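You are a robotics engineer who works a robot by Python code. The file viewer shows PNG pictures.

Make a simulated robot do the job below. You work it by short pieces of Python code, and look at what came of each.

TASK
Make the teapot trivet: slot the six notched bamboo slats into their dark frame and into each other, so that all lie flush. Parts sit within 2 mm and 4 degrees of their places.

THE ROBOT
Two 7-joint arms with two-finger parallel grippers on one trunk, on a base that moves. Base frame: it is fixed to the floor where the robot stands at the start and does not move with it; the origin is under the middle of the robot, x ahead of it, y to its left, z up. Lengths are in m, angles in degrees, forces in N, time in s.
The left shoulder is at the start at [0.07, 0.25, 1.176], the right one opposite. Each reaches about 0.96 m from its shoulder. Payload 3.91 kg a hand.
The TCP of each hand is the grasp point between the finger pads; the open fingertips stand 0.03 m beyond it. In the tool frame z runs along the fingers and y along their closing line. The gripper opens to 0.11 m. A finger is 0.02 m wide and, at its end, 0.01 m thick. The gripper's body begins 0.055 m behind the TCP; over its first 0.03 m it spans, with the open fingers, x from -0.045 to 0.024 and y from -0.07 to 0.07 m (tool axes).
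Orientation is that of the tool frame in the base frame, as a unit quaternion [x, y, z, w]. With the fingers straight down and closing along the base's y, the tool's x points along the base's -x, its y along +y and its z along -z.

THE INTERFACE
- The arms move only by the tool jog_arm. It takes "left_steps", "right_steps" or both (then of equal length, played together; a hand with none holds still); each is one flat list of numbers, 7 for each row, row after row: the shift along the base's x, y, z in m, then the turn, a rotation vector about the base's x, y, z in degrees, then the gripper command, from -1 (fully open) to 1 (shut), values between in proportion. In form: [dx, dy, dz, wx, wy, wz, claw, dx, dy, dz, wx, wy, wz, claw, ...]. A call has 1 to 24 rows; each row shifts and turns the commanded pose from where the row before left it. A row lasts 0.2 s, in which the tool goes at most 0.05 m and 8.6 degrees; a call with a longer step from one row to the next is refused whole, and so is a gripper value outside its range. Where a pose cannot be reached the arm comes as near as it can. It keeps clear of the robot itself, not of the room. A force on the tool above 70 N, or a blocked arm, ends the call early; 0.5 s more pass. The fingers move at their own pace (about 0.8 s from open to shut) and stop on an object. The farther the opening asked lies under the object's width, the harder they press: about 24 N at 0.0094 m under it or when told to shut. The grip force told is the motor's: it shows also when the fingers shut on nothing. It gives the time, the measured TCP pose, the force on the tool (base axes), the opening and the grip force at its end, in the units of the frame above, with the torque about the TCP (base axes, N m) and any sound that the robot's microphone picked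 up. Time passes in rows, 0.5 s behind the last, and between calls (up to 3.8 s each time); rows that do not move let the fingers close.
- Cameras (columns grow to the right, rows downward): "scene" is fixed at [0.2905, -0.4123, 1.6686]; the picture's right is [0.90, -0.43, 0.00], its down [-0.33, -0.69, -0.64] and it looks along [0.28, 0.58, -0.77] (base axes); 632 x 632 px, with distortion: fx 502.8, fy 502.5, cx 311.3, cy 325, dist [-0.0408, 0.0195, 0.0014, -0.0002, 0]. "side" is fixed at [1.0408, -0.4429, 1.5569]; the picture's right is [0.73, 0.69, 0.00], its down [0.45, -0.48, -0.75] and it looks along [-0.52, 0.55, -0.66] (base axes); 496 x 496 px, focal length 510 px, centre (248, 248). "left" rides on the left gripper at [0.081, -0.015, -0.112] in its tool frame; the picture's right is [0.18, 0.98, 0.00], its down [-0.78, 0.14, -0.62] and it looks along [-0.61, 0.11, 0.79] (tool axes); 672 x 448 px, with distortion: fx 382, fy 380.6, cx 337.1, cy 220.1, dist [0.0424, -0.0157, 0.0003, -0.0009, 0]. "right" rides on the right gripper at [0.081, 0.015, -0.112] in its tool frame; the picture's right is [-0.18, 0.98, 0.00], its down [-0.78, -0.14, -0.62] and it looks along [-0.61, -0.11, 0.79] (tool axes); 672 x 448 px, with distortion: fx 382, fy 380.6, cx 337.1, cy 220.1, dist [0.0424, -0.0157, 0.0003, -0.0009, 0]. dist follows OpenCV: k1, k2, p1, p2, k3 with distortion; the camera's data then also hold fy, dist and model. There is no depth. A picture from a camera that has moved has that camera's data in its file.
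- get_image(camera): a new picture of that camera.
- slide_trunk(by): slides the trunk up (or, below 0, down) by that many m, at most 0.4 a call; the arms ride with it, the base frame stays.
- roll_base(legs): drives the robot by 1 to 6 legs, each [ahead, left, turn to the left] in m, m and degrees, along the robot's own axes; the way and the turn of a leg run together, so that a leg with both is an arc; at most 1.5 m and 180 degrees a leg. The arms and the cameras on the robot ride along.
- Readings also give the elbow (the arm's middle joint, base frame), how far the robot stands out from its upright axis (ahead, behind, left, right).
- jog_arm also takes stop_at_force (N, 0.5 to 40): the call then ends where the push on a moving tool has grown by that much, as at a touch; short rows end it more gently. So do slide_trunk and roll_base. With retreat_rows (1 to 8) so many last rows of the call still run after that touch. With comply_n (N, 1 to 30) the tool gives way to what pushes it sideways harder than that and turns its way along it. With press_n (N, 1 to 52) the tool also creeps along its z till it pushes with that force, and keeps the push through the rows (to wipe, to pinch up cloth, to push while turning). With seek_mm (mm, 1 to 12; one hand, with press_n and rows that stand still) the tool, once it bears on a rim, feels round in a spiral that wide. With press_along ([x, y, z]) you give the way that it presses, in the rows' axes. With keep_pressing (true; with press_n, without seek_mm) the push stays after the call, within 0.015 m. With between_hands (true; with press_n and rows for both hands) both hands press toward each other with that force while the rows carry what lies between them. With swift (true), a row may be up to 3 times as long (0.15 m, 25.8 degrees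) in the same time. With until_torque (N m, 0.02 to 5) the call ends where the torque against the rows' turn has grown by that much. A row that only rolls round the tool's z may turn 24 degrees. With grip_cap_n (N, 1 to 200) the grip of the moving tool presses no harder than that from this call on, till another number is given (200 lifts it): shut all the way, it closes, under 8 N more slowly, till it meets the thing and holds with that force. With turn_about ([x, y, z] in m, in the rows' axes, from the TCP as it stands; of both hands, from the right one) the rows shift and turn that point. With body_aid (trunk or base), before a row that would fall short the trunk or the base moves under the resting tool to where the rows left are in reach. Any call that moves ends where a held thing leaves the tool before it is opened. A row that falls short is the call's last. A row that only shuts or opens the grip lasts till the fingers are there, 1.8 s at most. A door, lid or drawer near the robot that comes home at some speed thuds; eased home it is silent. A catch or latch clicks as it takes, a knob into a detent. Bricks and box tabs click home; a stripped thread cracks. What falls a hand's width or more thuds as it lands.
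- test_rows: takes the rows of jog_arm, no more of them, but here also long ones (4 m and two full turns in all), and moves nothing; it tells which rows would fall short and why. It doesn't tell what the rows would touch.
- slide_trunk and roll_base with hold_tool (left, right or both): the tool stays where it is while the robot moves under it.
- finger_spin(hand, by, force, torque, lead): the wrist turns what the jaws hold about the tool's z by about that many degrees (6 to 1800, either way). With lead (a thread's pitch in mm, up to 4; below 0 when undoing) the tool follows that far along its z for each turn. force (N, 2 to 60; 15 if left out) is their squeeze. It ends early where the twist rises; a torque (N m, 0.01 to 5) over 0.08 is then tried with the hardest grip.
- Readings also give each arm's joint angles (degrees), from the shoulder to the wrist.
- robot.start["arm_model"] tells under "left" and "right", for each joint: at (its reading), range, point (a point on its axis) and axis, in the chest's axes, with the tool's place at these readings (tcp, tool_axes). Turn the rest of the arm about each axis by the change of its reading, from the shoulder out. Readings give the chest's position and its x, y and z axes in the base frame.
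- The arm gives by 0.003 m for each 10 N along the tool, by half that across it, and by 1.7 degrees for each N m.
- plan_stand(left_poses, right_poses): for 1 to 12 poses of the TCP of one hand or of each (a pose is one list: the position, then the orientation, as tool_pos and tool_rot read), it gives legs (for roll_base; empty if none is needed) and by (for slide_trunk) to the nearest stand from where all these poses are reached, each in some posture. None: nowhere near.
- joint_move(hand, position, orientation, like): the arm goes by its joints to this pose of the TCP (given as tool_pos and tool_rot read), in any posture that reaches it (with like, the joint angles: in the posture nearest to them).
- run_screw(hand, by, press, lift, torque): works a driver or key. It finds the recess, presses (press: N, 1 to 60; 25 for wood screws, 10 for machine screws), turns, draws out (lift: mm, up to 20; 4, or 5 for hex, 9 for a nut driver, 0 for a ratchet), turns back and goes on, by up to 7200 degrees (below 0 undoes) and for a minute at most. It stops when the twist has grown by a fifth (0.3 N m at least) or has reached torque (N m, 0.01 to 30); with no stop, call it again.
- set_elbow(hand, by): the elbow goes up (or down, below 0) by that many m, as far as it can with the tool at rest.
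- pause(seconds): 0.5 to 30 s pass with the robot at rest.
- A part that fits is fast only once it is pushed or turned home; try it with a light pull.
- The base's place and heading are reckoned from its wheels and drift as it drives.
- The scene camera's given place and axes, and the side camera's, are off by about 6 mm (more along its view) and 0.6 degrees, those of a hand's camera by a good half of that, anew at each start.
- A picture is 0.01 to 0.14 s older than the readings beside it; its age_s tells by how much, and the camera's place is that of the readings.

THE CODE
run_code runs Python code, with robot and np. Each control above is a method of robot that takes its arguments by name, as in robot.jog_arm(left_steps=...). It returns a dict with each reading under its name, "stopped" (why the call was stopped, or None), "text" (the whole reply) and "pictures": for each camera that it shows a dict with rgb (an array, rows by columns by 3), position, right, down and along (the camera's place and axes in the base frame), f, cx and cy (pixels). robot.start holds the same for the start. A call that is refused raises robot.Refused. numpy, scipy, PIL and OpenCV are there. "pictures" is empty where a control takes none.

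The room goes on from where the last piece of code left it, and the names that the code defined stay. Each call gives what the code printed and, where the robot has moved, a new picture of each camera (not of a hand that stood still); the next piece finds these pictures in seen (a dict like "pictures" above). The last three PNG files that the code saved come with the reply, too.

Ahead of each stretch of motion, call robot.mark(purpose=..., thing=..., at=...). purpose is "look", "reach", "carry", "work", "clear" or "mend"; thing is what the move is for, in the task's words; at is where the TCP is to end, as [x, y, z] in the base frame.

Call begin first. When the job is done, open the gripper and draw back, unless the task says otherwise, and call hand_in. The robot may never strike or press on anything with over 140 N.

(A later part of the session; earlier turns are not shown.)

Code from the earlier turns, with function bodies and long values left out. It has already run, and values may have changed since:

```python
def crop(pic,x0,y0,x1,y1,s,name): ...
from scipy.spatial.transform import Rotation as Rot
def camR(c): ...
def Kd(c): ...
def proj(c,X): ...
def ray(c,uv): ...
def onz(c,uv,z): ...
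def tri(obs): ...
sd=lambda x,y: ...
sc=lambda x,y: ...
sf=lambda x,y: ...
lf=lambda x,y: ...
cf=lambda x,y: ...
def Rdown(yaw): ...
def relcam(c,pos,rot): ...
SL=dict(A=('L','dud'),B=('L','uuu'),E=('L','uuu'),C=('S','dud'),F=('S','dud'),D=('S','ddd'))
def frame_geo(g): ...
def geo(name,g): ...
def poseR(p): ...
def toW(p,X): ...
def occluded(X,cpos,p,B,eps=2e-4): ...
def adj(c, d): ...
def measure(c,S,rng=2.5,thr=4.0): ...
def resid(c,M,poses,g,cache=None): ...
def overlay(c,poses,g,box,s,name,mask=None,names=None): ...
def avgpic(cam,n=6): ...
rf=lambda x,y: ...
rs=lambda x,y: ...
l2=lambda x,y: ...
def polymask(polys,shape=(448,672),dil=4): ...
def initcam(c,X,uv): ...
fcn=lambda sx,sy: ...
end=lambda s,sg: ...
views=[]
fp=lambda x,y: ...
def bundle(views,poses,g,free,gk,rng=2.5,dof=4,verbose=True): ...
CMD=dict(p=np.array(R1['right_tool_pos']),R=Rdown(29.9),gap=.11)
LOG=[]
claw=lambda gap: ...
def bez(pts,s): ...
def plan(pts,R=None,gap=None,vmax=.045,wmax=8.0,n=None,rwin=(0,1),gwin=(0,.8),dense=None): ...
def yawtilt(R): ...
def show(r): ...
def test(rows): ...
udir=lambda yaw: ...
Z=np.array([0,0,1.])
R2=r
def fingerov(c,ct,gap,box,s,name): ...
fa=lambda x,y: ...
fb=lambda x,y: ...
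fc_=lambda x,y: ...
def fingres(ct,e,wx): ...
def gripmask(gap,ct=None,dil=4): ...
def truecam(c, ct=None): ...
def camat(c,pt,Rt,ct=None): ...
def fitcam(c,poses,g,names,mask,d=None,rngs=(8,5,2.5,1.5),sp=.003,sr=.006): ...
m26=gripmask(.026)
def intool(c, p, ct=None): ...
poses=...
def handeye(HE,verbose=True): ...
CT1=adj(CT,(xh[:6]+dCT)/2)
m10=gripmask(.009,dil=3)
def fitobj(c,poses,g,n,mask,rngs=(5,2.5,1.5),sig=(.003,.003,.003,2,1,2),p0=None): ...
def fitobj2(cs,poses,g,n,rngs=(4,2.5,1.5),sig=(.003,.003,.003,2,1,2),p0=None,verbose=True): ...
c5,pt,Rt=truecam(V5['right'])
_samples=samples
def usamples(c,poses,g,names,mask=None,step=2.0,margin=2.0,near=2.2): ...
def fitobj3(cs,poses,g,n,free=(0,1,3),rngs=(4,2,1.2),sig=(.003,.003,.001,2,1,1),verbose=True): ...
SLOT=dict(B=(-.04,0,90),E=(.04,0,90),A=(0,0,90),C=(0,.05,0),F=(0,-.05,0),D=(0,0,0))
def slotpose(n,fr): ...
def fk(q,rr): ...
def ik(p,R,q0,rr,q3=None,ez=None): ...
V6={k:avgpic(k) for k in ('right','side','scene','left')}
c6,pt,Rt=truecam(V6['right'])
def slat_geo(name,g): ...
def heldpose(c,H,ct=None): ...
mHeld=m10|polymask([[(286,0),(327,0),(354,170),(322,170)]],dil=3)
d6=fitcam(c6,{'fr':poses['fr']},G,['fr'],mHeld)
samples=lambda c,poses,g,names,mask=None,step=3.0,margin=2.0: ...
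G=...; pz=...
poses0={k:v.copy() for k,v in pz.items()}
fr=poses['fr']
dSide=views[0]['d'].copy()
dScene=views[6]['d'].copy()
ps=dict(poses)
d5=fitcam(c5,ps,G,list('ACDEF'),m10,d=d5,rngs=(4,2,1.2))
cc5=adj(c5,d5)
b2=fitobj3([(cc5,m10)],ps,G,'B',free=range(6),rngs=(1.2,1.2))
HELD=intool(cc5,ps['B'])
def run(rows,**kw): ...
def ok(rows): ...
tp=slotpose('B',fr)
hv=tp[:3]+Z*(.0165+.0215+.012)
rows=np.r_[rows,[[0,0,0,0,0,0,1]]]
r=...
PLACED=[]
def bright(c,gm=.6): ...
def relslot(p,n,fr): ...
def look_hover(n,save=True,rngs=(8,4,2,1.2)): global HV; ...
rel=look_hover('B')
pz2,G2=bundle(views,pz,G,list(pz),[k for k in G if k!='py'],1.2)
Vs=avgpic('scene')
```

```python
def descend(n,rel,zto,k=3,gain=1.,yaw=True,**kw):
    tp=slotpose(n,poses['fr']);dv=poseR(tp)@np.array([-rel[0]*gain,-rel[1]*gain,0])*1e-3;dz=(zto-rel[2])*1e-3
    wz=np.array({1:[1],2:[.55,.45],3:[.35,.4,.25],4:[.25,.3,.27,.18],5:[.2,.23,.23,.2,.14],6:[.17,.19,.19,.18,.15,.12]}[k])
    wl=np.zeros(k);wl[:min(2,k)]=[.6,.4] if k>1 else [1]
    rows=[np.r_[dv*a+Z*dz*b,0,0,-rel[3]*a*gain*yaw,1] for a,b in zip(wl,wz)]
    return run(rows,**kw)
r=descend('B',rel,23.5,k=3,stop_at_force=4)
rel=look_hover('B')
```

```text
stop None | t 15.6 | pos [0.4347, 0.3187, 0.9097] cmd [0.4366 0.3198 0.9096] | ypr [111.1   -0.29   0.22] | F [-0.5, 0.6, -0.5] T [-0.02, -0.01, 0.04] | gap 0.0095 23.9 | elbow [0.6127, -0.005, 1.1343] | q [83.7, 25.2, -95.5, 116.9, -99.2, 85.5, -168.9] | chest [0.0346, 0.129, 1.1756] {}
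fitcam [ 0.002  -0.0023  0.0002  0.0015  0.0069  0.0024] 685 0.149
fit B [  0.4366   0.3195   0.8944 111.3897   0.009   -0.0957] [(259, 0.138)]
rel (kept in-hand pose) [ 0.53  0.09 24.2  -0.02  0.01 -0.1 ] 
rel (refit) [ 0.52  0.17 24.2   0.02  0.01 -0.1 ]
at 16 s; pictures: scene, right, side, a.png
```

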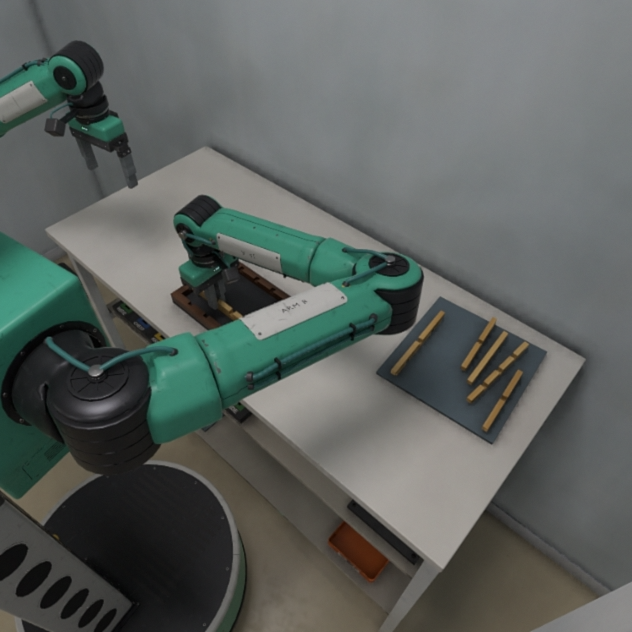

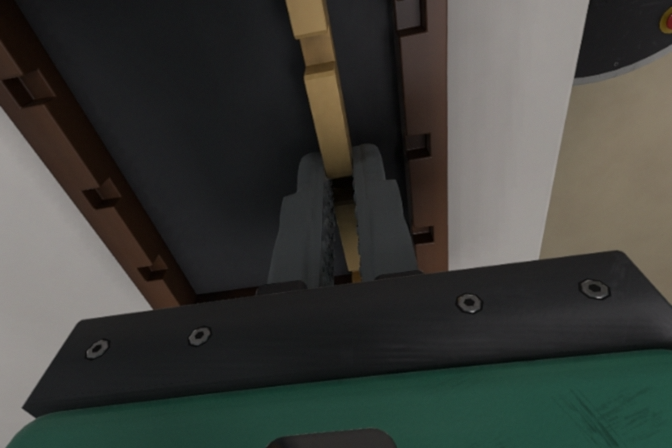

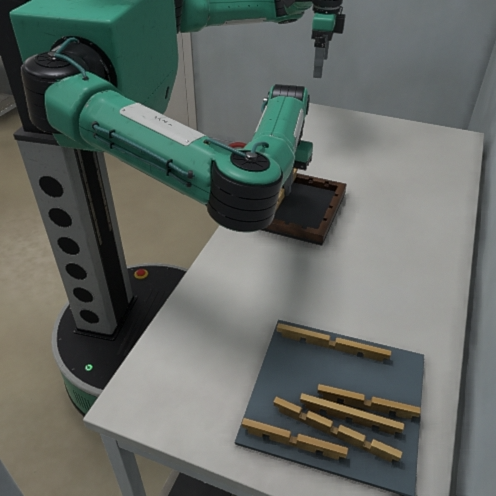

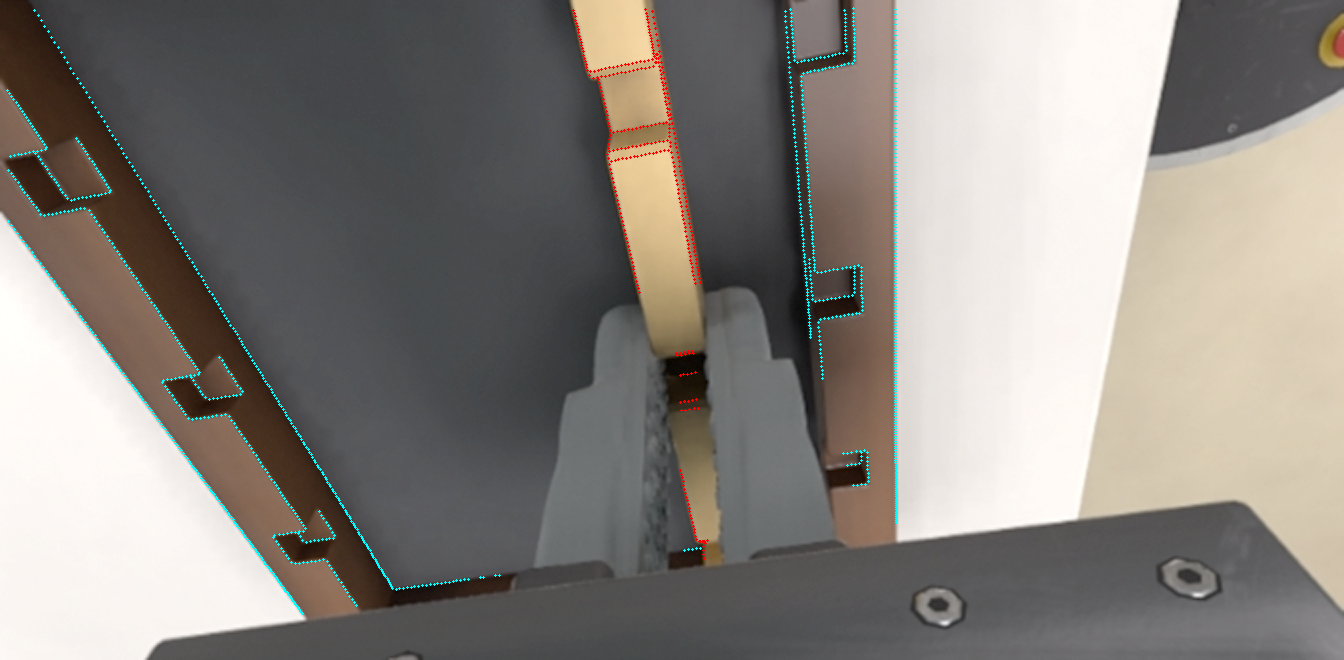

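```python
r=descend('B',rel,12.2,k=5,stop_at_force=3)
rel=look_hover('B')
```

```text
stop None | t 16.9 | pos [0.4344, 0.3183, 0.8967] cmd [0.4369 0.3194 0.8976] | ypr [111.1   -0.29   0.22] | F [-0.2, 0.3, -0.4] T [0.01, -0.02, 0.01] | gap 0.0095 24.3 | elbow [0.6117, -0.0053, 1.1248] | q [82.7, 25.1, -96.4, 116.6, -100.6, 84.7, -168.8] | chest [0.0346, 0.1289, 1.1756] {}
fitcam [ 0.0023 -0.0014  0.0003 -0.0011  0.0038  0.0021] 634 0.153
fit B [  0.4356   0.319    0.8814 111.3936   0.0136  -0.0534] [(259, 0.152)]
rel (kept in-hand pose) [ 0.39  1.25 11.22 -0.03  0.01 -0.05] 
rel (refit) [ 0.38  1.33 11.22  0.03  0.01 -0.05]
at 17 s; pictures: scene, right, side, a.png
```

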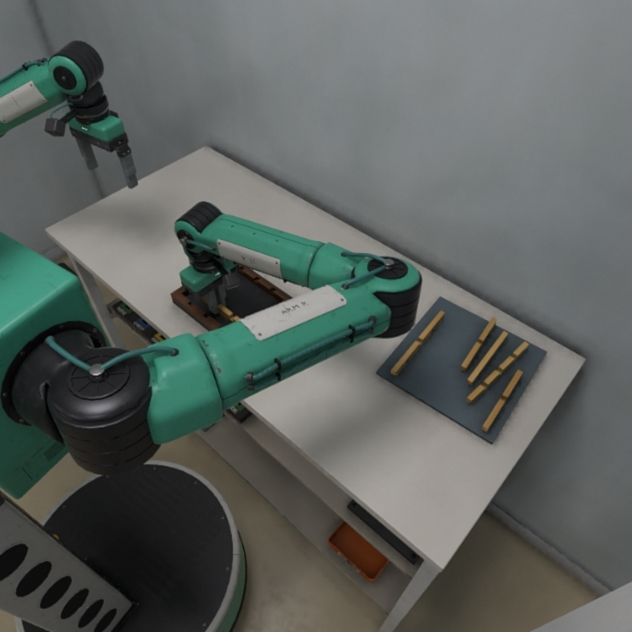

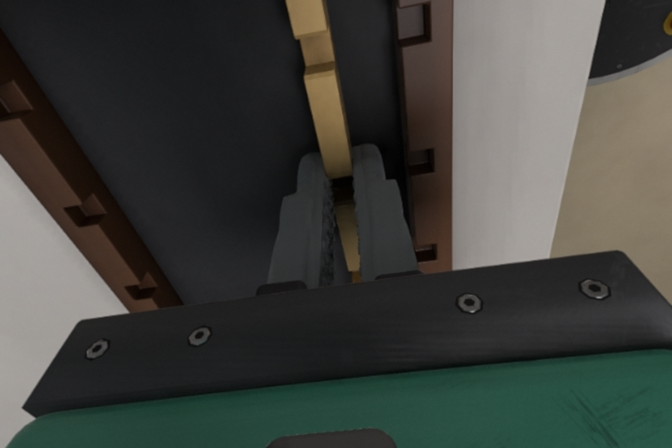

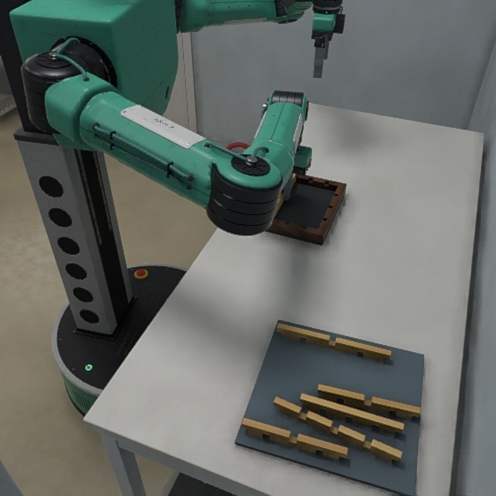

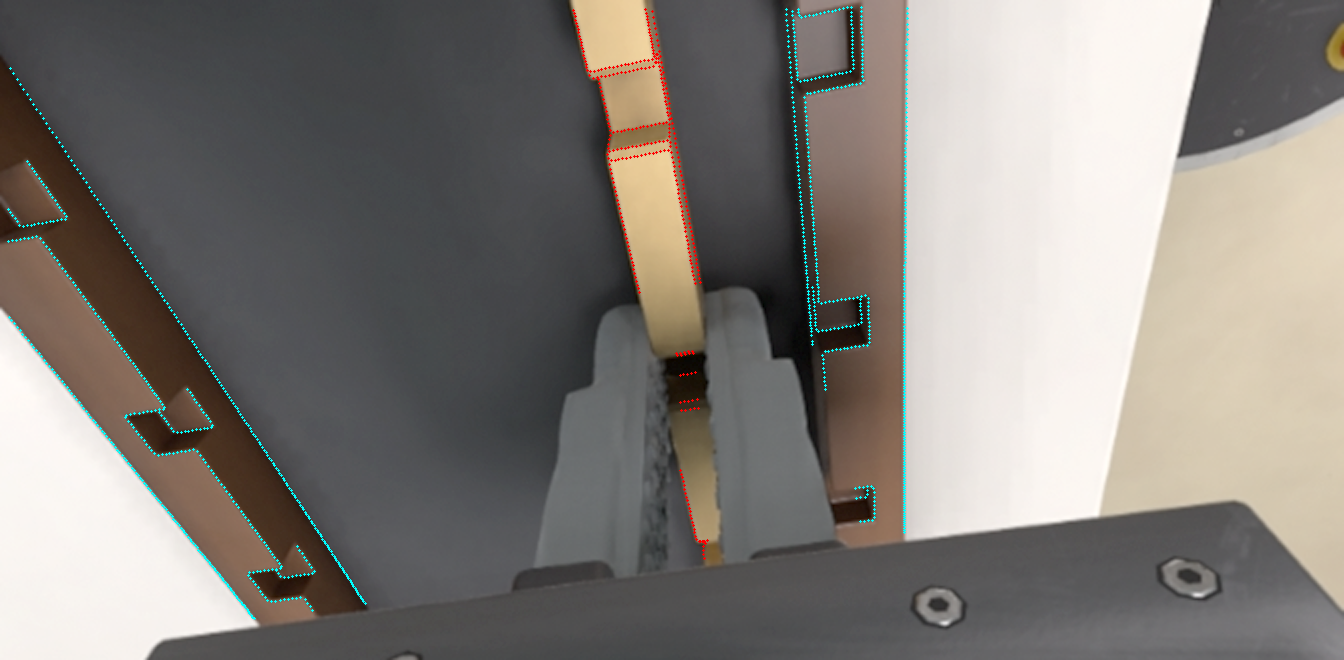

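```python
r=descend('B',rel,rel[2],k=1,gain=.9,yaw=False,stop_at_force=3)
rel=look_hover('B',save=False)
```

```text
stop None | t 17.4 | pos [0.4358, 0.3188, 0.8964] cmd [0.4382 0.3195 0.8976] | ypr [111.19  -0.13   0.19] | F [-0.1, -0.1, -0.4] T [0.04, -0.02, 0.0] | gap 0.0095 24.4 | elbow [0.6113, -0.006, 1.1278] | q [82.7, 25.2, -96.4, 116.5, -100.6, 84.7, -169.0] | chest [0.0346, 0.1289, 1.1756] {}
fitcam [ 0.0012 -0.0008  0.0014  0.0018  0.0052  0.0034] 648 0.167
fit B [  0.4365   0.3187   0.8815 111.4105   0.0396  -0.0595] [(259, 0.149)]
rel (kept in-hand pose) [-0.17  0.53 11.31 -0.01  0.04 -0.06] 
rel (refit) [-0.18  0.61 11.31  0.04  0.04 -0.06]
at 17 s; pictures: scene, side
```

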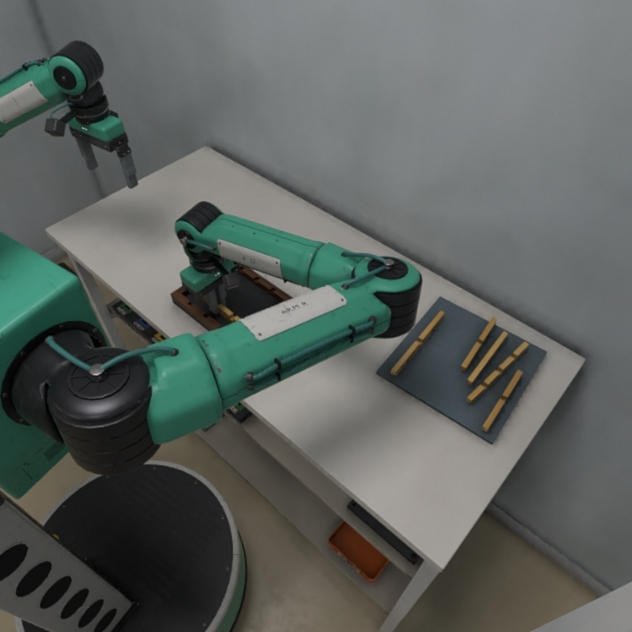

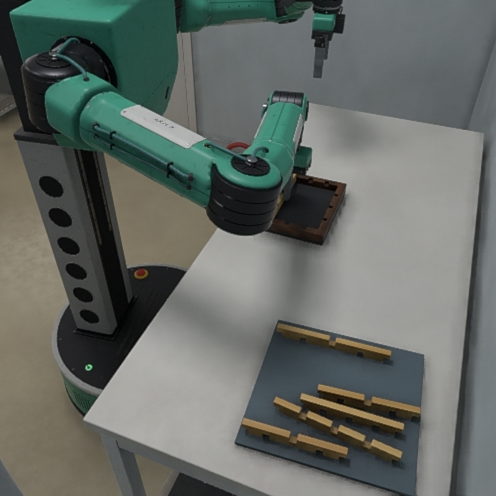

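```python
def insert(n,rel,zto=1.0,step=1.5,force=3,gain=1.):
    tp=slotpose(n,poses['fr']);dv=poseR(tp)@np.array([-rel[0],-rel[1],0])*1e-3*gain
    dz=rel[2]-zto-.3;k=int(np.ceil(dz/step))
    rows=[np.r_[dv-Z*.0003,0,0,-rel[3]*gain if abs(rel[3])>.08 else 0,1]]+[[0,0,-dz/k*1e-3,0,0,0,1]]*k
    return run(rows,stop_at_force=force)
rel[0]=0
r=insert('B',rel)
rel=look_hover('B')
```

```text
stop stopped in row 8 (right hand): the force on the tool changed by as much as was asked; the commanded pose now lies on the row's line, as far along as the tool got | t 19.8 | pos [0.4376, 0.3187, 0.8877] cmd [0.4376 0.3187 0.8877] | ypr [111.19  -0.13   0.19] | F [-0.9, -0.1, -0.1] T [-0.02, -0.03, 0.03] | gap 0.0095 24.1 | elbow [0.6117, -0.0047, 1.123] | q [82.0, 25.1, -96.9, 116.0, -101.4, 84.1, -169.3] | chest [0.0346, 0.1289, 1.1756] {}
EXTRA {'stopped in row 8 (right hand)': "the force on the tool changed by as much as was asked; the commanded pose now lies on the row's line, as far along as the tool got"}
fitcam [ 0.0015 -0.0014  0.001   0.0002  0.0058  0.0041] 636 0.173
fit B [  0.4378   0.3192   0.8735 111.43     0.0528  -0.0445] [(258, 0.148)]
rel (kept in-hand pose) [-0.19 -0.88  3.39  0.01  0.05 -0.04] 
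rel (refit) [-0.2  -0.8   3.39  0.06  0.05 -0.04]
at 20 s; pictures: scene, right, side, a.png
```

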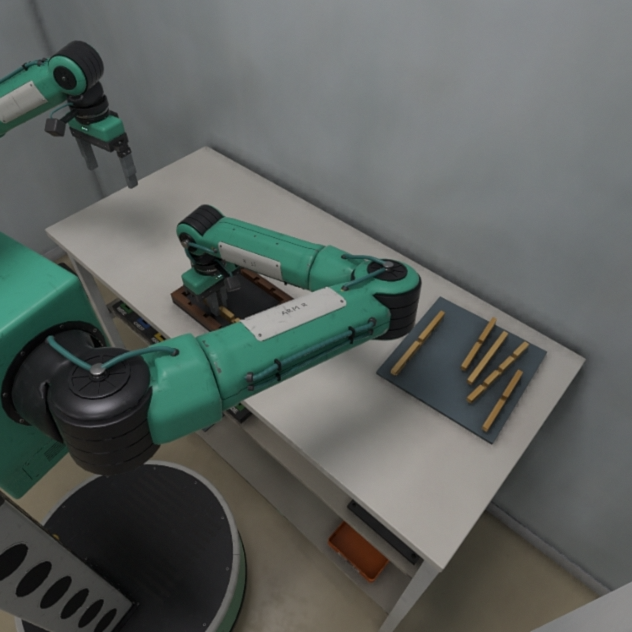

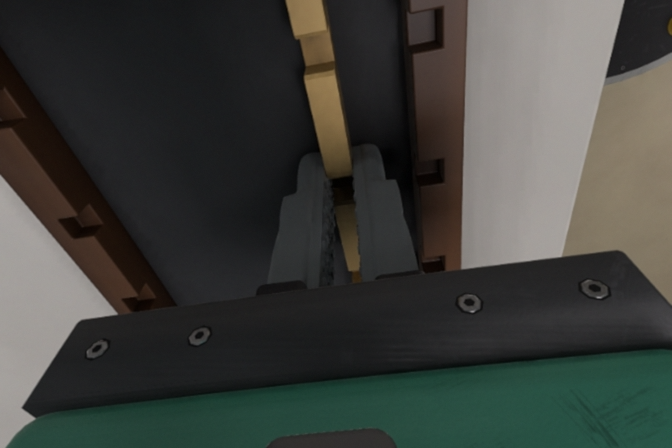

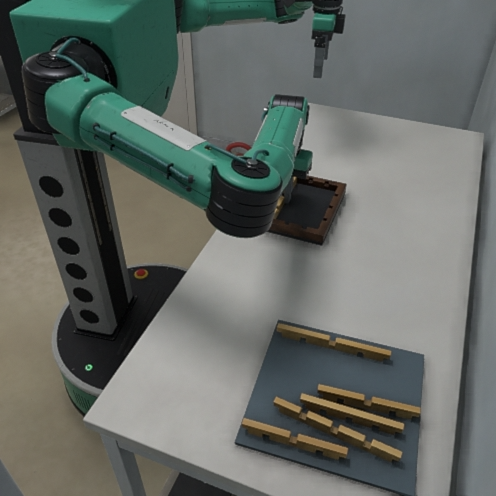

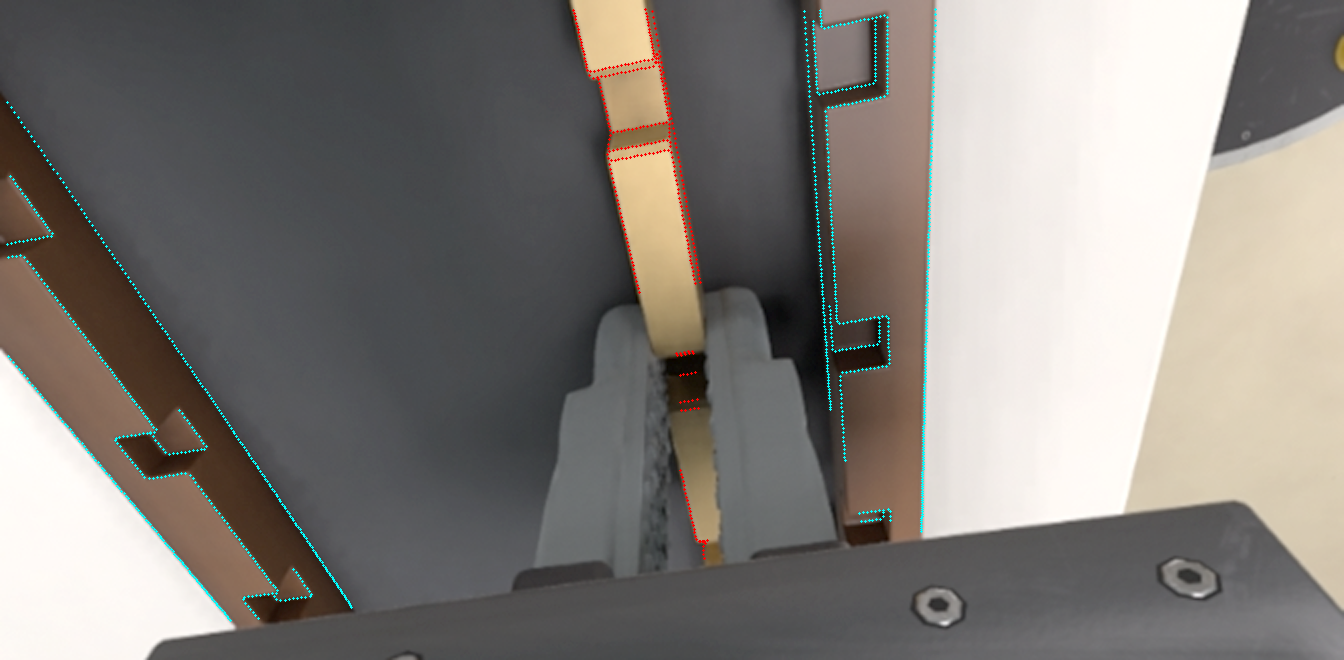

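```python
CMD['p']=np.array([.4385,.3195,.8882])
def run(rows,**kw):
    rows=np.array(rows,float)
    r=robot.jog_arm(right_steps=[float(x) for x in rows.ravel()],**kw)
    for w in rows:
        CMD['p']=CMD['p']+w[:3];CMD['R']=Rot.from_rotvec(w[3:6],degrees=True)*CMD['R']
    CMD['gap']=.055*(1-rows[-1,6])
    extra={k:v for k,v in r.items() if k not in R2 and not k.startswith('stopped')}
    if r['stopped'] or any('out of reach' in k for k in r):
        q=np.array(r['right_tool_pos'])
        if np.linalg.norm(q[:2]-CMD['p'][:2])<.004: CMD['p'][2]=q[2]
        else: CMD['p']=q;CMD['R']=Rot.from_quat(r['right_tool_rot'])
    LOG.append(dict(r=r,p=CMD['p'].copy(),R=CMD['R']))
    show(r)
    if extra: print('EXTRA',extra)
    return r
def arch(p0,p1,up0=.03,up1=.03,top=.075):
    a=p0+Z*up0;b=p1+Z*up1;s=np.linspace(0,1,300);zt=max(a[2],b[2])+top
    return np.r_[np.linspace(p0,a,20)[:-1],bez([a,np.r_[a[:2],zt],np.r_[b[:2],zt],b],s),np.linspace(b,p1,20)[1:]]
poses['B']=HV['ps']['B'].copy();poses['B'][4:]=0;PLACED.append('B')
pE=poses['E'];gp=pE[:3]+Z*.0135+np.array([.001,-.001,0])
CMD['gap']=.024
rows=plan(None,Rdown(pE[3]),.026,dense=arch(CMD['p'],gp),rwin=(.06,.85),gwin=(.3,.31));rows[:,6]=claw(.026);print(len(rows))
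rows=np.r_[rows,[[0,0,0,0,0,0,claw(.026)]]]
if ok(rows):
    robot.mark(purpose='clear',thing='first long slat',at=list(map(float,CMD['p'])))
    r=run([[0,0,0,0,0,0,claw(.026)]])
    robot.mark(purpose='reach',thing='second long slat with three top notches',at=list(map(float,gp)))
    Vrel=avgpic('right')
    r=run(rows)
```

```text
18
every row is in reach
stop None | t 20.3 | pos [0.4377, 0.3189, 0.8879] cmd [0.4385 0.3195 0.8882] | ypr [111.19  -0.06   0.09] | F [0.1, -0.3, 0.7] T [-0.02, -0.01, -0.01] | gap 0.0254 0.1 | elbow [0.608, -0.0071, 1.1212] | q [82.1, 25.1, -96.9, 116.0, -101.3, 84.2, -169.4] | chest [0.0346, 0.129, 1.1756] {'left_mean force': [0.09, 0.1, 0.16], 'right_mean force': [-0.21, -0.09, 0.2]}
EXTRA {'left_mean force': [0.09, 0.1, 0.16], 'right_mean force': [-0.21, -0.09, 0.2]}
stop None | t 24.9 | pos [0.8675, -0.0731, 0.8838] cmd [ 0.8678 -0.0738  0.8844] | ypr [16.33 -0.21  0.15] | F [0.0, 0.5, 0.3] T [0.01, 0.0, 0.01] | gap 0.0254 0.1 | elbow [0.5574, -0.2679, 1.1481] | q [80.6, 64.3, -91.7, 69.6, -90.4, 79.1, -161.1] | chest [0.0348, 0.1269, 1.1788] {}
at 25 s; pictures: scene, right, side
```

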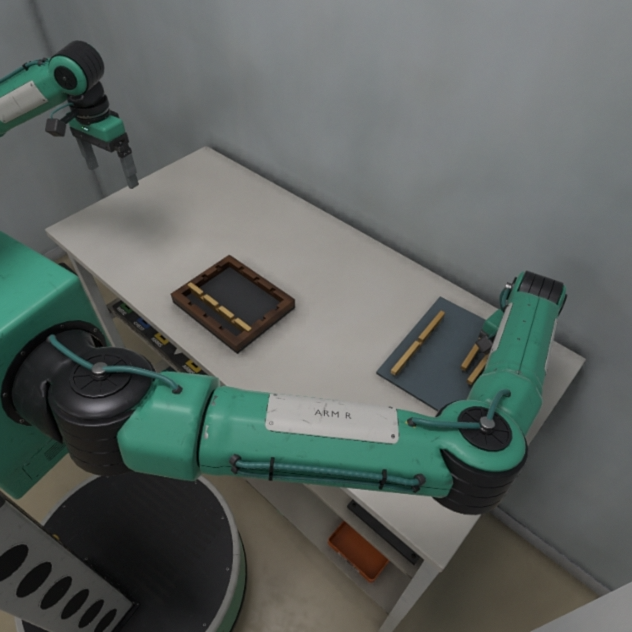

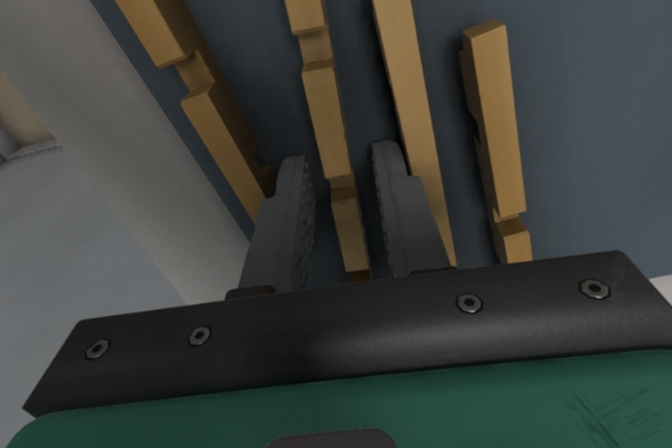

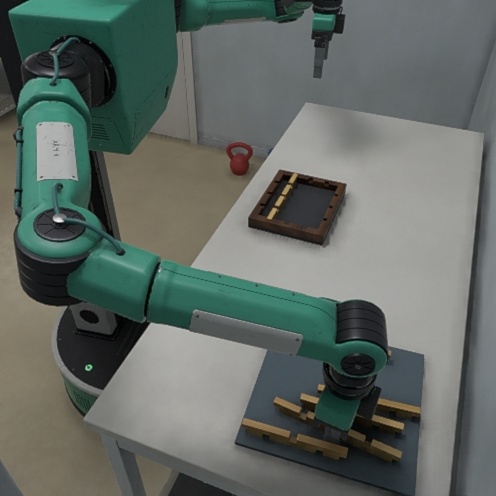

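```python
ONMAT=list('ACDEF')
def look_mat(n,mask,others=False):
    raw=avgpic('right');c,pt,Rt=truecam(raw);ps={k:poses[k] for k in ONMAT}
    d=fitcam(c,ps,G,[k for k in ONMAT if not(others and k==n)],mask,rngs=(10,5,2.5,1.2));cc=adj(c,d)
    if others: ps[n]=fitobj3([(cc,mask)],ps,G,n,rngs=(4,2,1.2))
    H=intool(cc,ps[n]);print('in tool',H);overlay(cc,ps,G,(0,0,672,330),2,'a.png',mask);return H,cc
H,cc=look_mat('E',m26)
def look_fixed(names,mS=None,mC=None,free=(0,1,3)):
    a=adj(avgpic('side'),dSide);b=adj(avgpic('scene'),dScene);ps={k:poses[k].copy() for k in ['fr']+PLACED}
    for n in names:
        ps[n]=fitobj3([(a,mS),(b,mC)],ps,G,n,free=free if n!='fr' else (0,1,3),rngs=(3,2,2))
        if n!='fr': print(n,'rel',relslot(ps[n],n,ps['fr']).round(2))
    overlay(a,ps,G,(240,160,355,250),9,'b.png');overlay(b,ps,G,(165,248,302,358),8,'c.png');return ps
print(poses['fr']);psf=look_fixed(['fr','B'],free=(0,1,2,3,5))
```

```text
fitcam [-0.      0.0024 -0.0005 -0.0011 -0.0014 -0.0004] 879 0.142
in tool [-0.0006 -0.0007 -0.0134 -0.3098  0.2459 -0.279 ]
[ 0.4742  0.3337  0.8702 21.3664  0.      0.    ]
fit fr [ 0.4743  0.3336  0.8702 21.3894  0.      0.    ] [(183, 0.106), (266, 0.061)]
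fit B [  0.4373   0.319    0.8745 111.4943   0.      -0.2463] [(27, 0.177), (65, 0.153)]
B rel [-0.16 -0.27  4.31  0.1   0.   -0.25]
at 25 s; pictures: a.png, b.png, c.png
```

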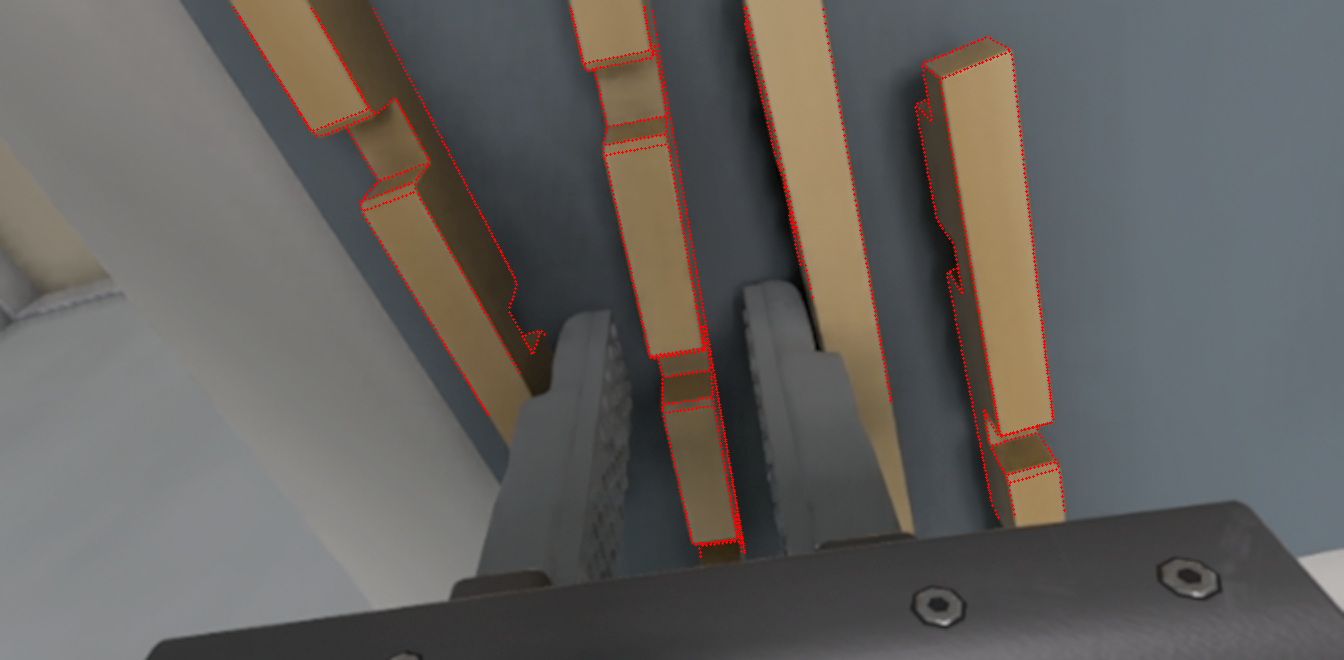

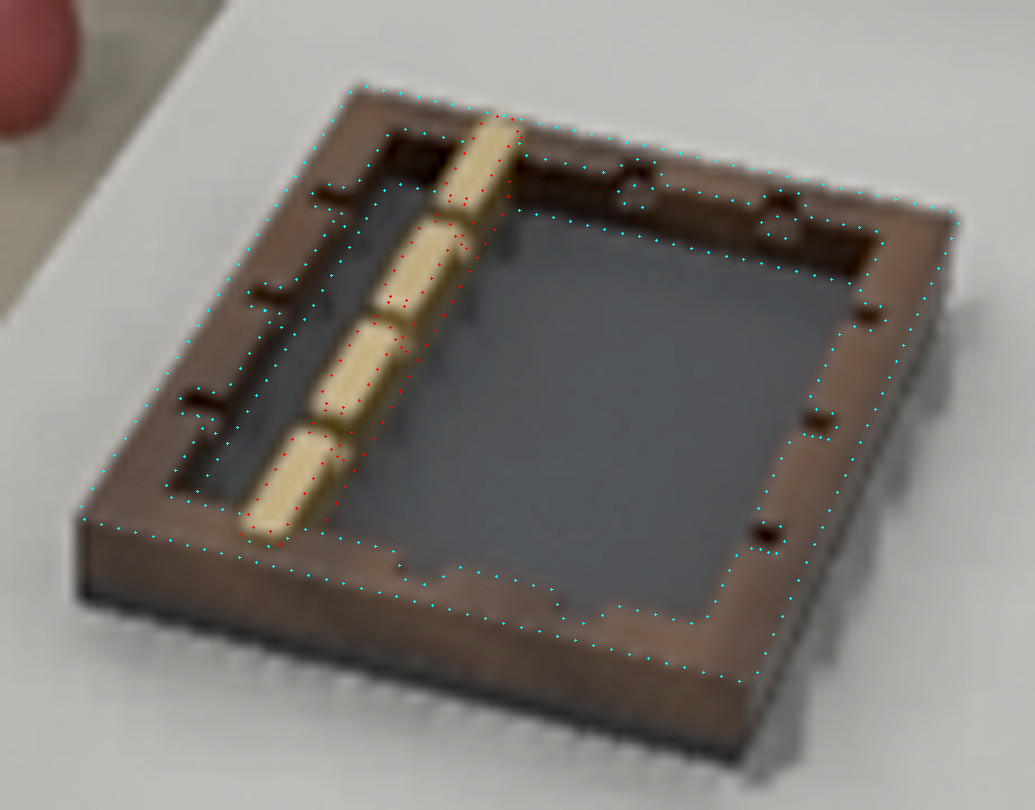

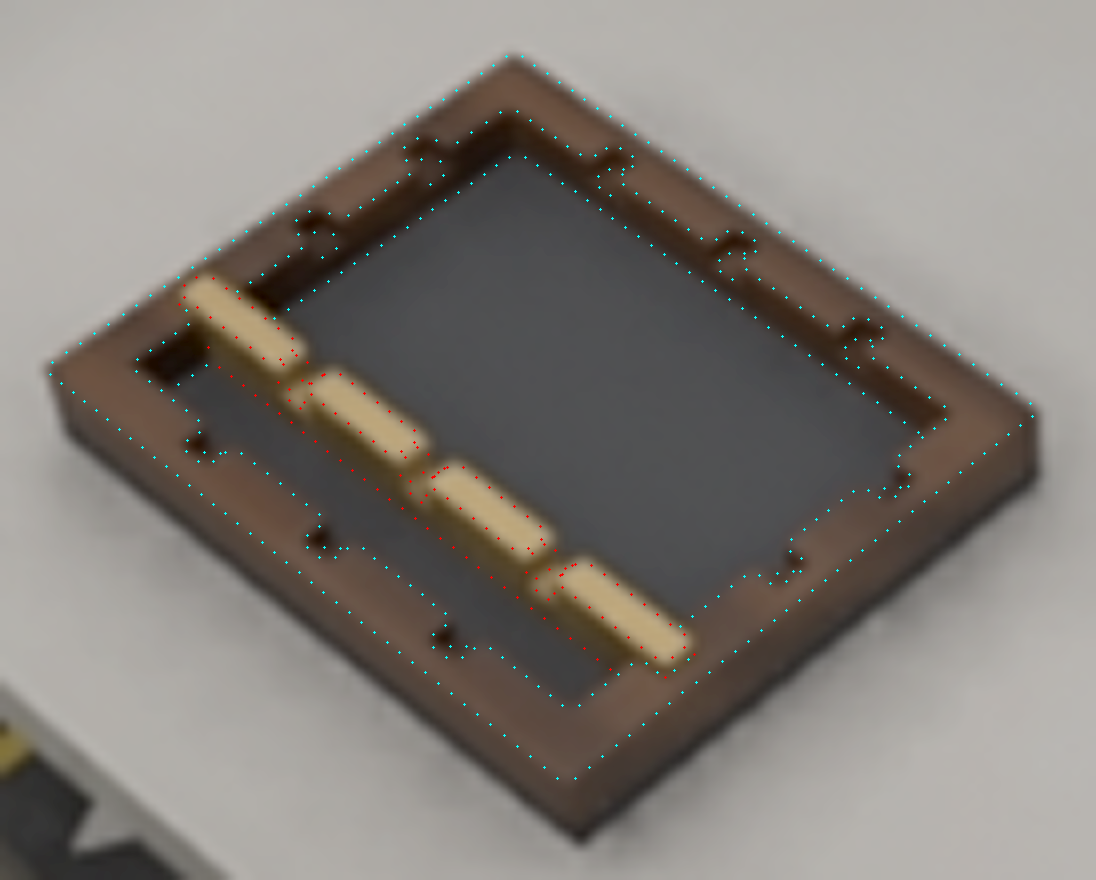

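```python
cr,_,_=truecam(Vrel);cr['avg']=Vrel['avg']*1.6;ps={k:poses[k] for k in ('fr','B')}
d=fitcam(cr,ps,G,['fr'],m26,rngs=(8,4,2,1.2));pb=fitobj3([(adj(cr,d),m26)],ps,G,'B',free=range(6),rngs=(3,2,1.2));print(relslot(pb,'B',poses['fr']))
r=run([[0,0,0,0,0,-.2,claw(.02)],[0,0,0,0,0,0,1]])
HELD,cc=look_mat('E',m10,True)
def carry(n,zrel=27,off=np.zeros(3),label='',rwin=(.1,.88),go=True):
    tp=slotpose(n,poses['fr']);yaw=tp[3]-HELD[3]
    hv=tp[:3]+Z*zrel*1e-3-Rot.from_euler('z',yaw,degrees=True).apply(HELD[:3])+off
    rows=plan(None,Rdown(yaw),dense=arch(CMD['p'],hv,.03,.005,.06),rwin=rwin);rows=np.r_[rows,[[0,0,0,0,0,0,1]]];print(len(rows))
    if ok(rows) and go:
        robot.mark(purpose='carry',thing=label,at=list(map(float,hv-Z*(zrel-3.5)*1e-3)))
        return run(rows)
if r['right_finger_gap']>.008 and abs(HELD[0])<.003:
    ONMAT.remove('E')
    r=carry('E',label='second long slat into the frame')
    rel=look_hover('E')
```

```text
fitcam [ 0.0017 -0.0007  0.0014 -0.0019  0.0086  0.0032] 563 0.155
fit B [  0.4378   0.3196   0.8739 111.3602   0.5011   0.1014] [(364, 0.077)]
[ 0.127  -0.8862  3.7424 -0.0062  0.5011  0.1014]
stop None | t 25.6 | pos [0.868, -0.0729, 0.8842] cmd [ 0.8678 -0.0738  0.8844] | ypr [15.74 -0.2   0.26] | F [-0.1, -0.5, -0.4] T [0.04, -0.01, 0.0] | gap 0.0098 24.0 | elbow [0.5574, -0.2679, 1.1481] | q [80.7, 64.2, -91.7, 69.4, -90.4, 79.3, -160.6] | chest [0.0349, 0.1269, 1.1787] {}
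fitcam [-0.0009  0.0017  0.0006 -0.0003 -0.0001  0.0002] 678 0.154
fit E [ 0.8667 -0.0723  0.8709 15.9539  0.      0.    ] [(248, 0.103)]
in tool [-0.001  -0.0002 -0.0138  0.0725  0.1622 -0.3192]
17
every row is in reach
stop None | t 29.8 | pos [0.5107, 0.3485, 0.9094] cmd [0.512  0.3474 0.911 ] | ypr [-68.65  -0.06   0.09] | F [0.0, -0.7, -0.8] T [0.0, 0.03, -0.02] | gap 0.0098 23.6 | elbow [0.6137, -0.0112, 1.1313] | q [83.1, 25.7, -92.9, 105.0, -97.8, 85.7, -1.9] | chest [0.0354, 0.1285, 1.1758] {}
fitcam [-0.0005  0.0011  0.0002 -0.0021  0.002   0.0013] 666 0.139
fit E [  0.51     0.3488   0.8966 -68.2535  -0.0994  -0.2719] [(256, 0.13)]
rel (kept in-hand pose) [-1.08 -1.16 26.41  0.33 -0.1  -0.27] 
rel (refit) [-1.05 -1.14 26.41  0.38 -0.1  -0.27]
at 30 s; pictures: scene, right, side, a.png
```

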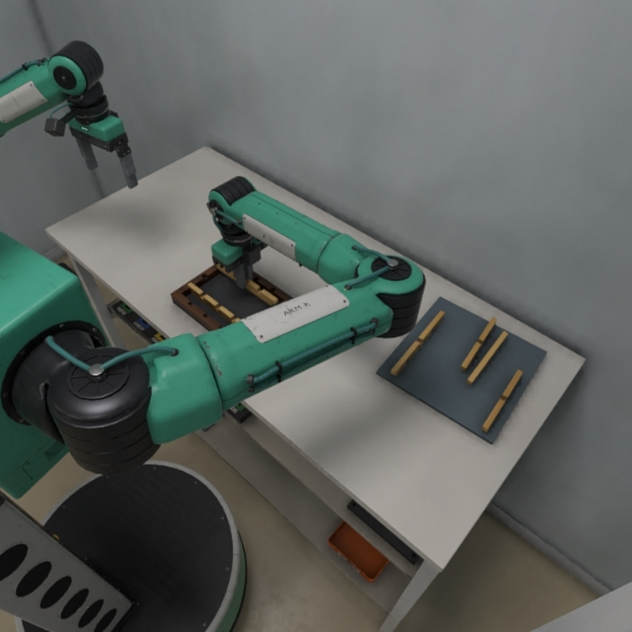

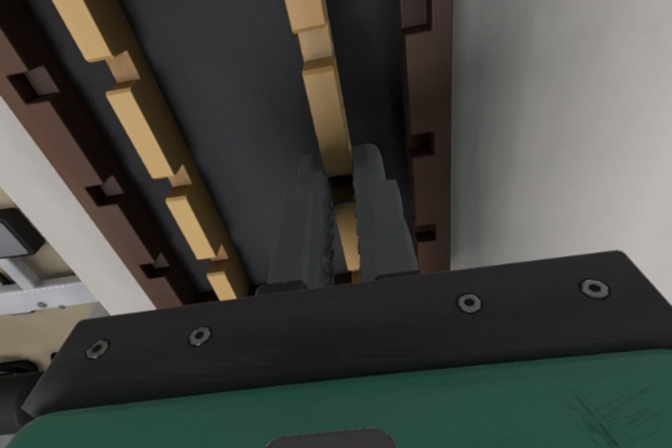

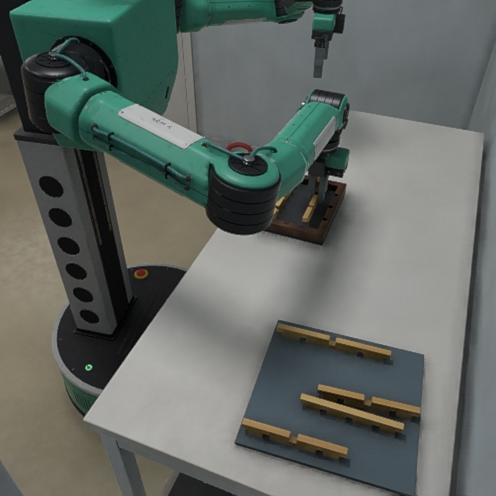

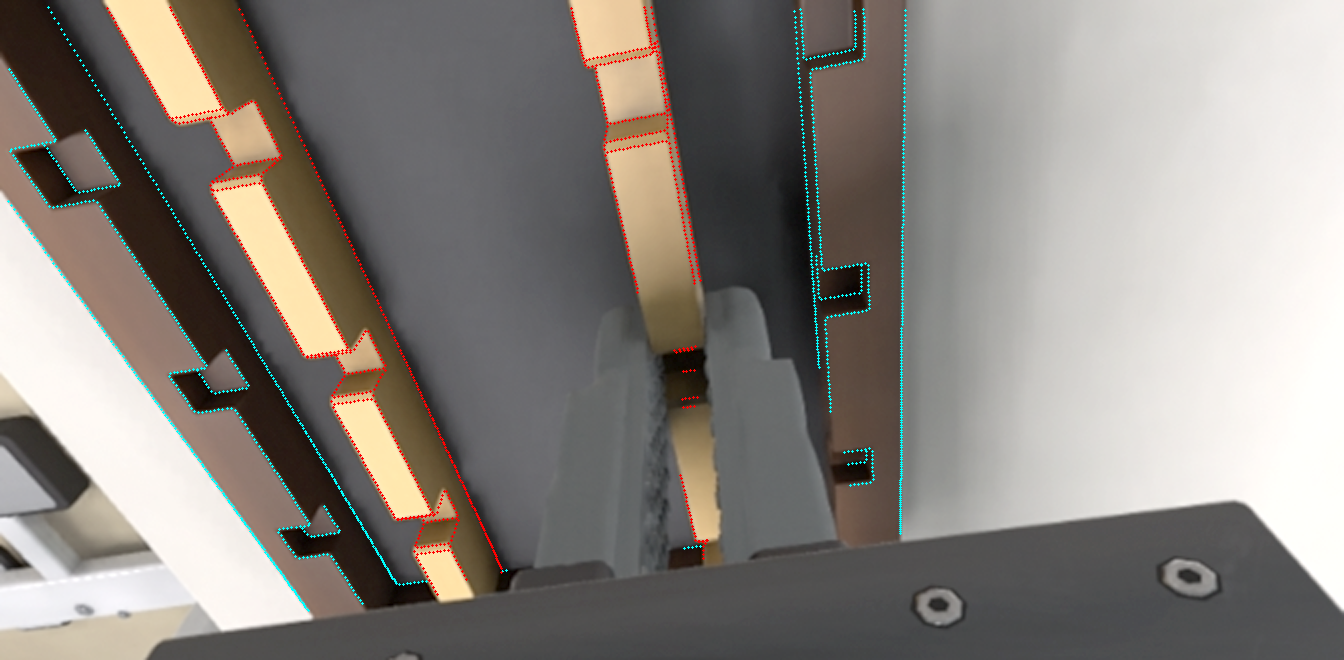

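```python
def lower(n,rel,zto,first=1.5,step=2.5,gain=.9,force=3,aim=(0,0,0)):
    tp=slotpose(n,poses['fr']);dv=poseR(tp)@np.array([aim[0]-rel[0],aim[1]-rel[1],0])*1e-3*gain
    dz=rel[2]-zto-first;k=int(np.ceil(dz/step)) if dz>.05 else 0
    rows=[np.r_[dv-Z*first*1e-3,0,0,(aim[2]-rel[3])*gain,1]]+([[0,0,-dz/k*1e-3,0,0,0,1]]*k if k else [])
    return run(rows,stop_at_force=force)
r=lower('E',rel,12.5)
rel=look_hover('E',save=False)
```

```text
stop None | t 31.3 | pos [0.5137, 0.3471, 0.8965] cmd [0.5133 0.3469 0.8971] | ypr [-68.97  -0.16   0.03] | F [0.1, -0.9, 0.1] T [0.0, -0.01, 0.0] | gap 0.0098 24.0 | elbow [0.6094, -0.0094, 1.125] | q [82.0, 25.9, -93.6, 104.6, -98.9, 84.9, -1.9] | chest [0.0354, 0.1285, 1.1758] {}
fitcam [ 0.0003  0.0002 -0.0007 -0.003   0.0018  0.0009] 623 0.161
fit E [  0.512    0.3466   0.883  -68.714   -0.0283  -0.4334] [(255, 0.146)]
rel (kept in-hand pose) [ 1.73 -0.14 12.81 -0.14 -0.03 -0.43] 
rel (refit) [ 1.72 -0.12 12.81 -0.08 -0.03 -0.43]
at 31 s; pictures: scene, right, side
```

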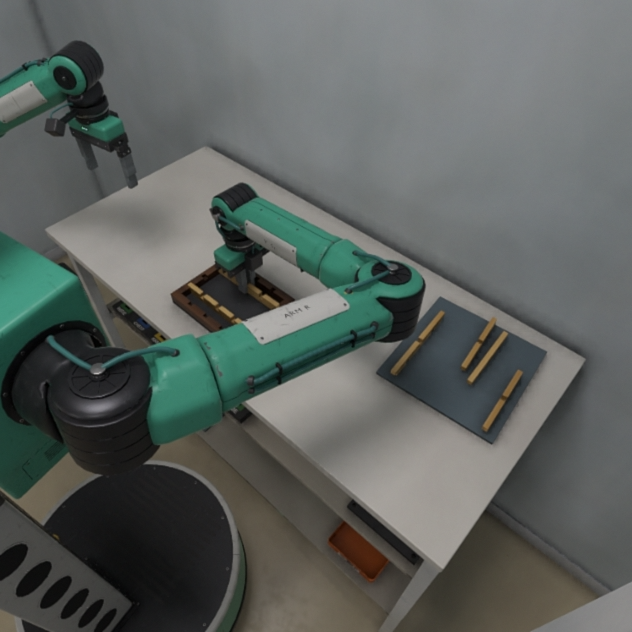

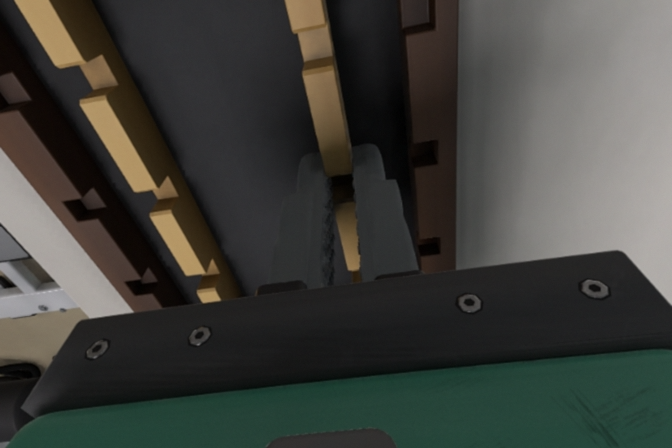

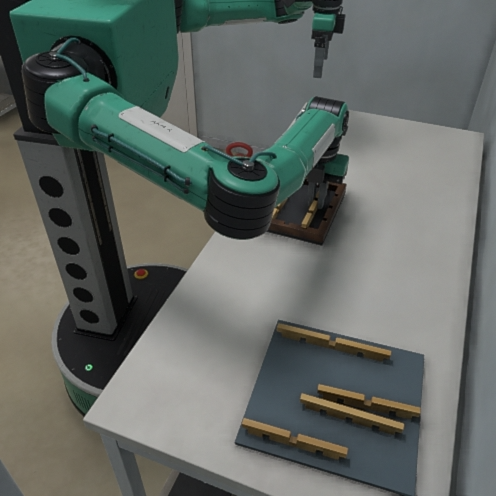

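```python
r=lower('E',rel,rel[2]-.7,first=.7,gain=.85)
rel=look_hover('E',save=False)
```

```text
stop None | t 31.8 | pos [0.5119, 0.3474, 0.8959] cmd [0.5129 0.3483 0.8964] | ypr [-68.81  -0.06   0.09] | F [-0.6, 0.2, -0.1] T [0.01, 0.0, 0.06] | gap 0.0098 23.7 | elbow [0.6113, -0.0102, 1.122] | q [81.9, 25.8, -93.7, 104.5, -99.1, 84.8, -1.8] | chest [0.0354, 0.1285, 1.1758] {}
fitcam [ 0.0004 -0.0004 -0.0007 -0.0052  0.0007  0.0017] 629 0.165
fit E [  0.5113   0.3473   0.8822 -68.6268   0.0537  -0.4374] [(255, 0.152)]
rel (kept in-hand pose) [ 0.82 -0.51 12.03 -0.07  0.05 -0.44] 
rel (refit) [ 0.81 -0.48 12.03  0.01  0.05 -0.44]
at 32 s; pictures: scene, side
```

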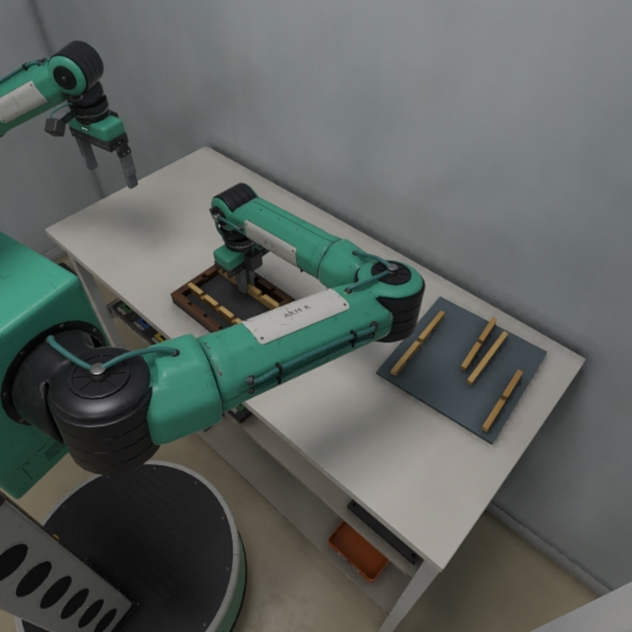

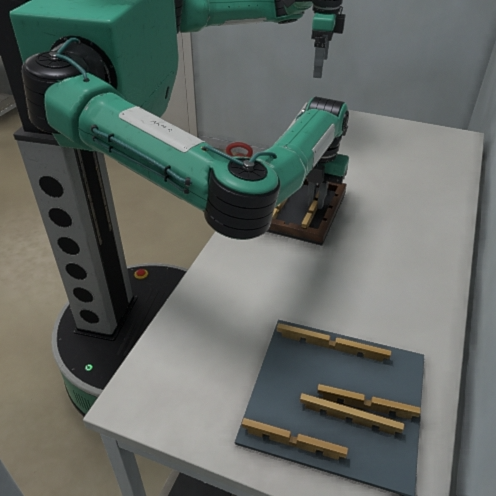

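```python
r=insert('E',np.array([.4,-.3,rel[2],0]),zto=1.5)
rel=look_hover('E')
```

```text
stop stopped in row 8 (right hand): the force on the tool changed by as much as was asked; the commanded pose now lies on the row's line, as far along as the tool got | t 34.2 | pos [0.5127, 0.349, 0.8866] cmd [0.513  0.3488 0.8866] | ypr [-68.97  -0.13   0.19] | F [-0.3, -1.0, 0.1] T [0.01, 0.01, 0.03] | gap 0.0098 23.9 | elbow [0.6093, -0.0114, 1.1236] | q [81.1, 25.8, -94.0, 104.1, -99.8, 84.0, -2.1] | chest [0.0354, 0.1285, 1.1758] {}
fitcam [ 0.001   0.0017  0.0005 -0.0034 -0.0008  0.0022] 584 0.163
fit E [  0.5118   0.3481   0.8733 -68.6362  -0.0302  -0.134 ] [(260, 0.157)]
rel (kept in-hand pose) [ 0.21  0.2   3.12 -0.11 -0.03 -0.13] 
rel (refit) [ 0.23  0.23  3.12 -0.   -0.03 -0.13]
at 34 s; pictures: scene, right, side, a.png
```

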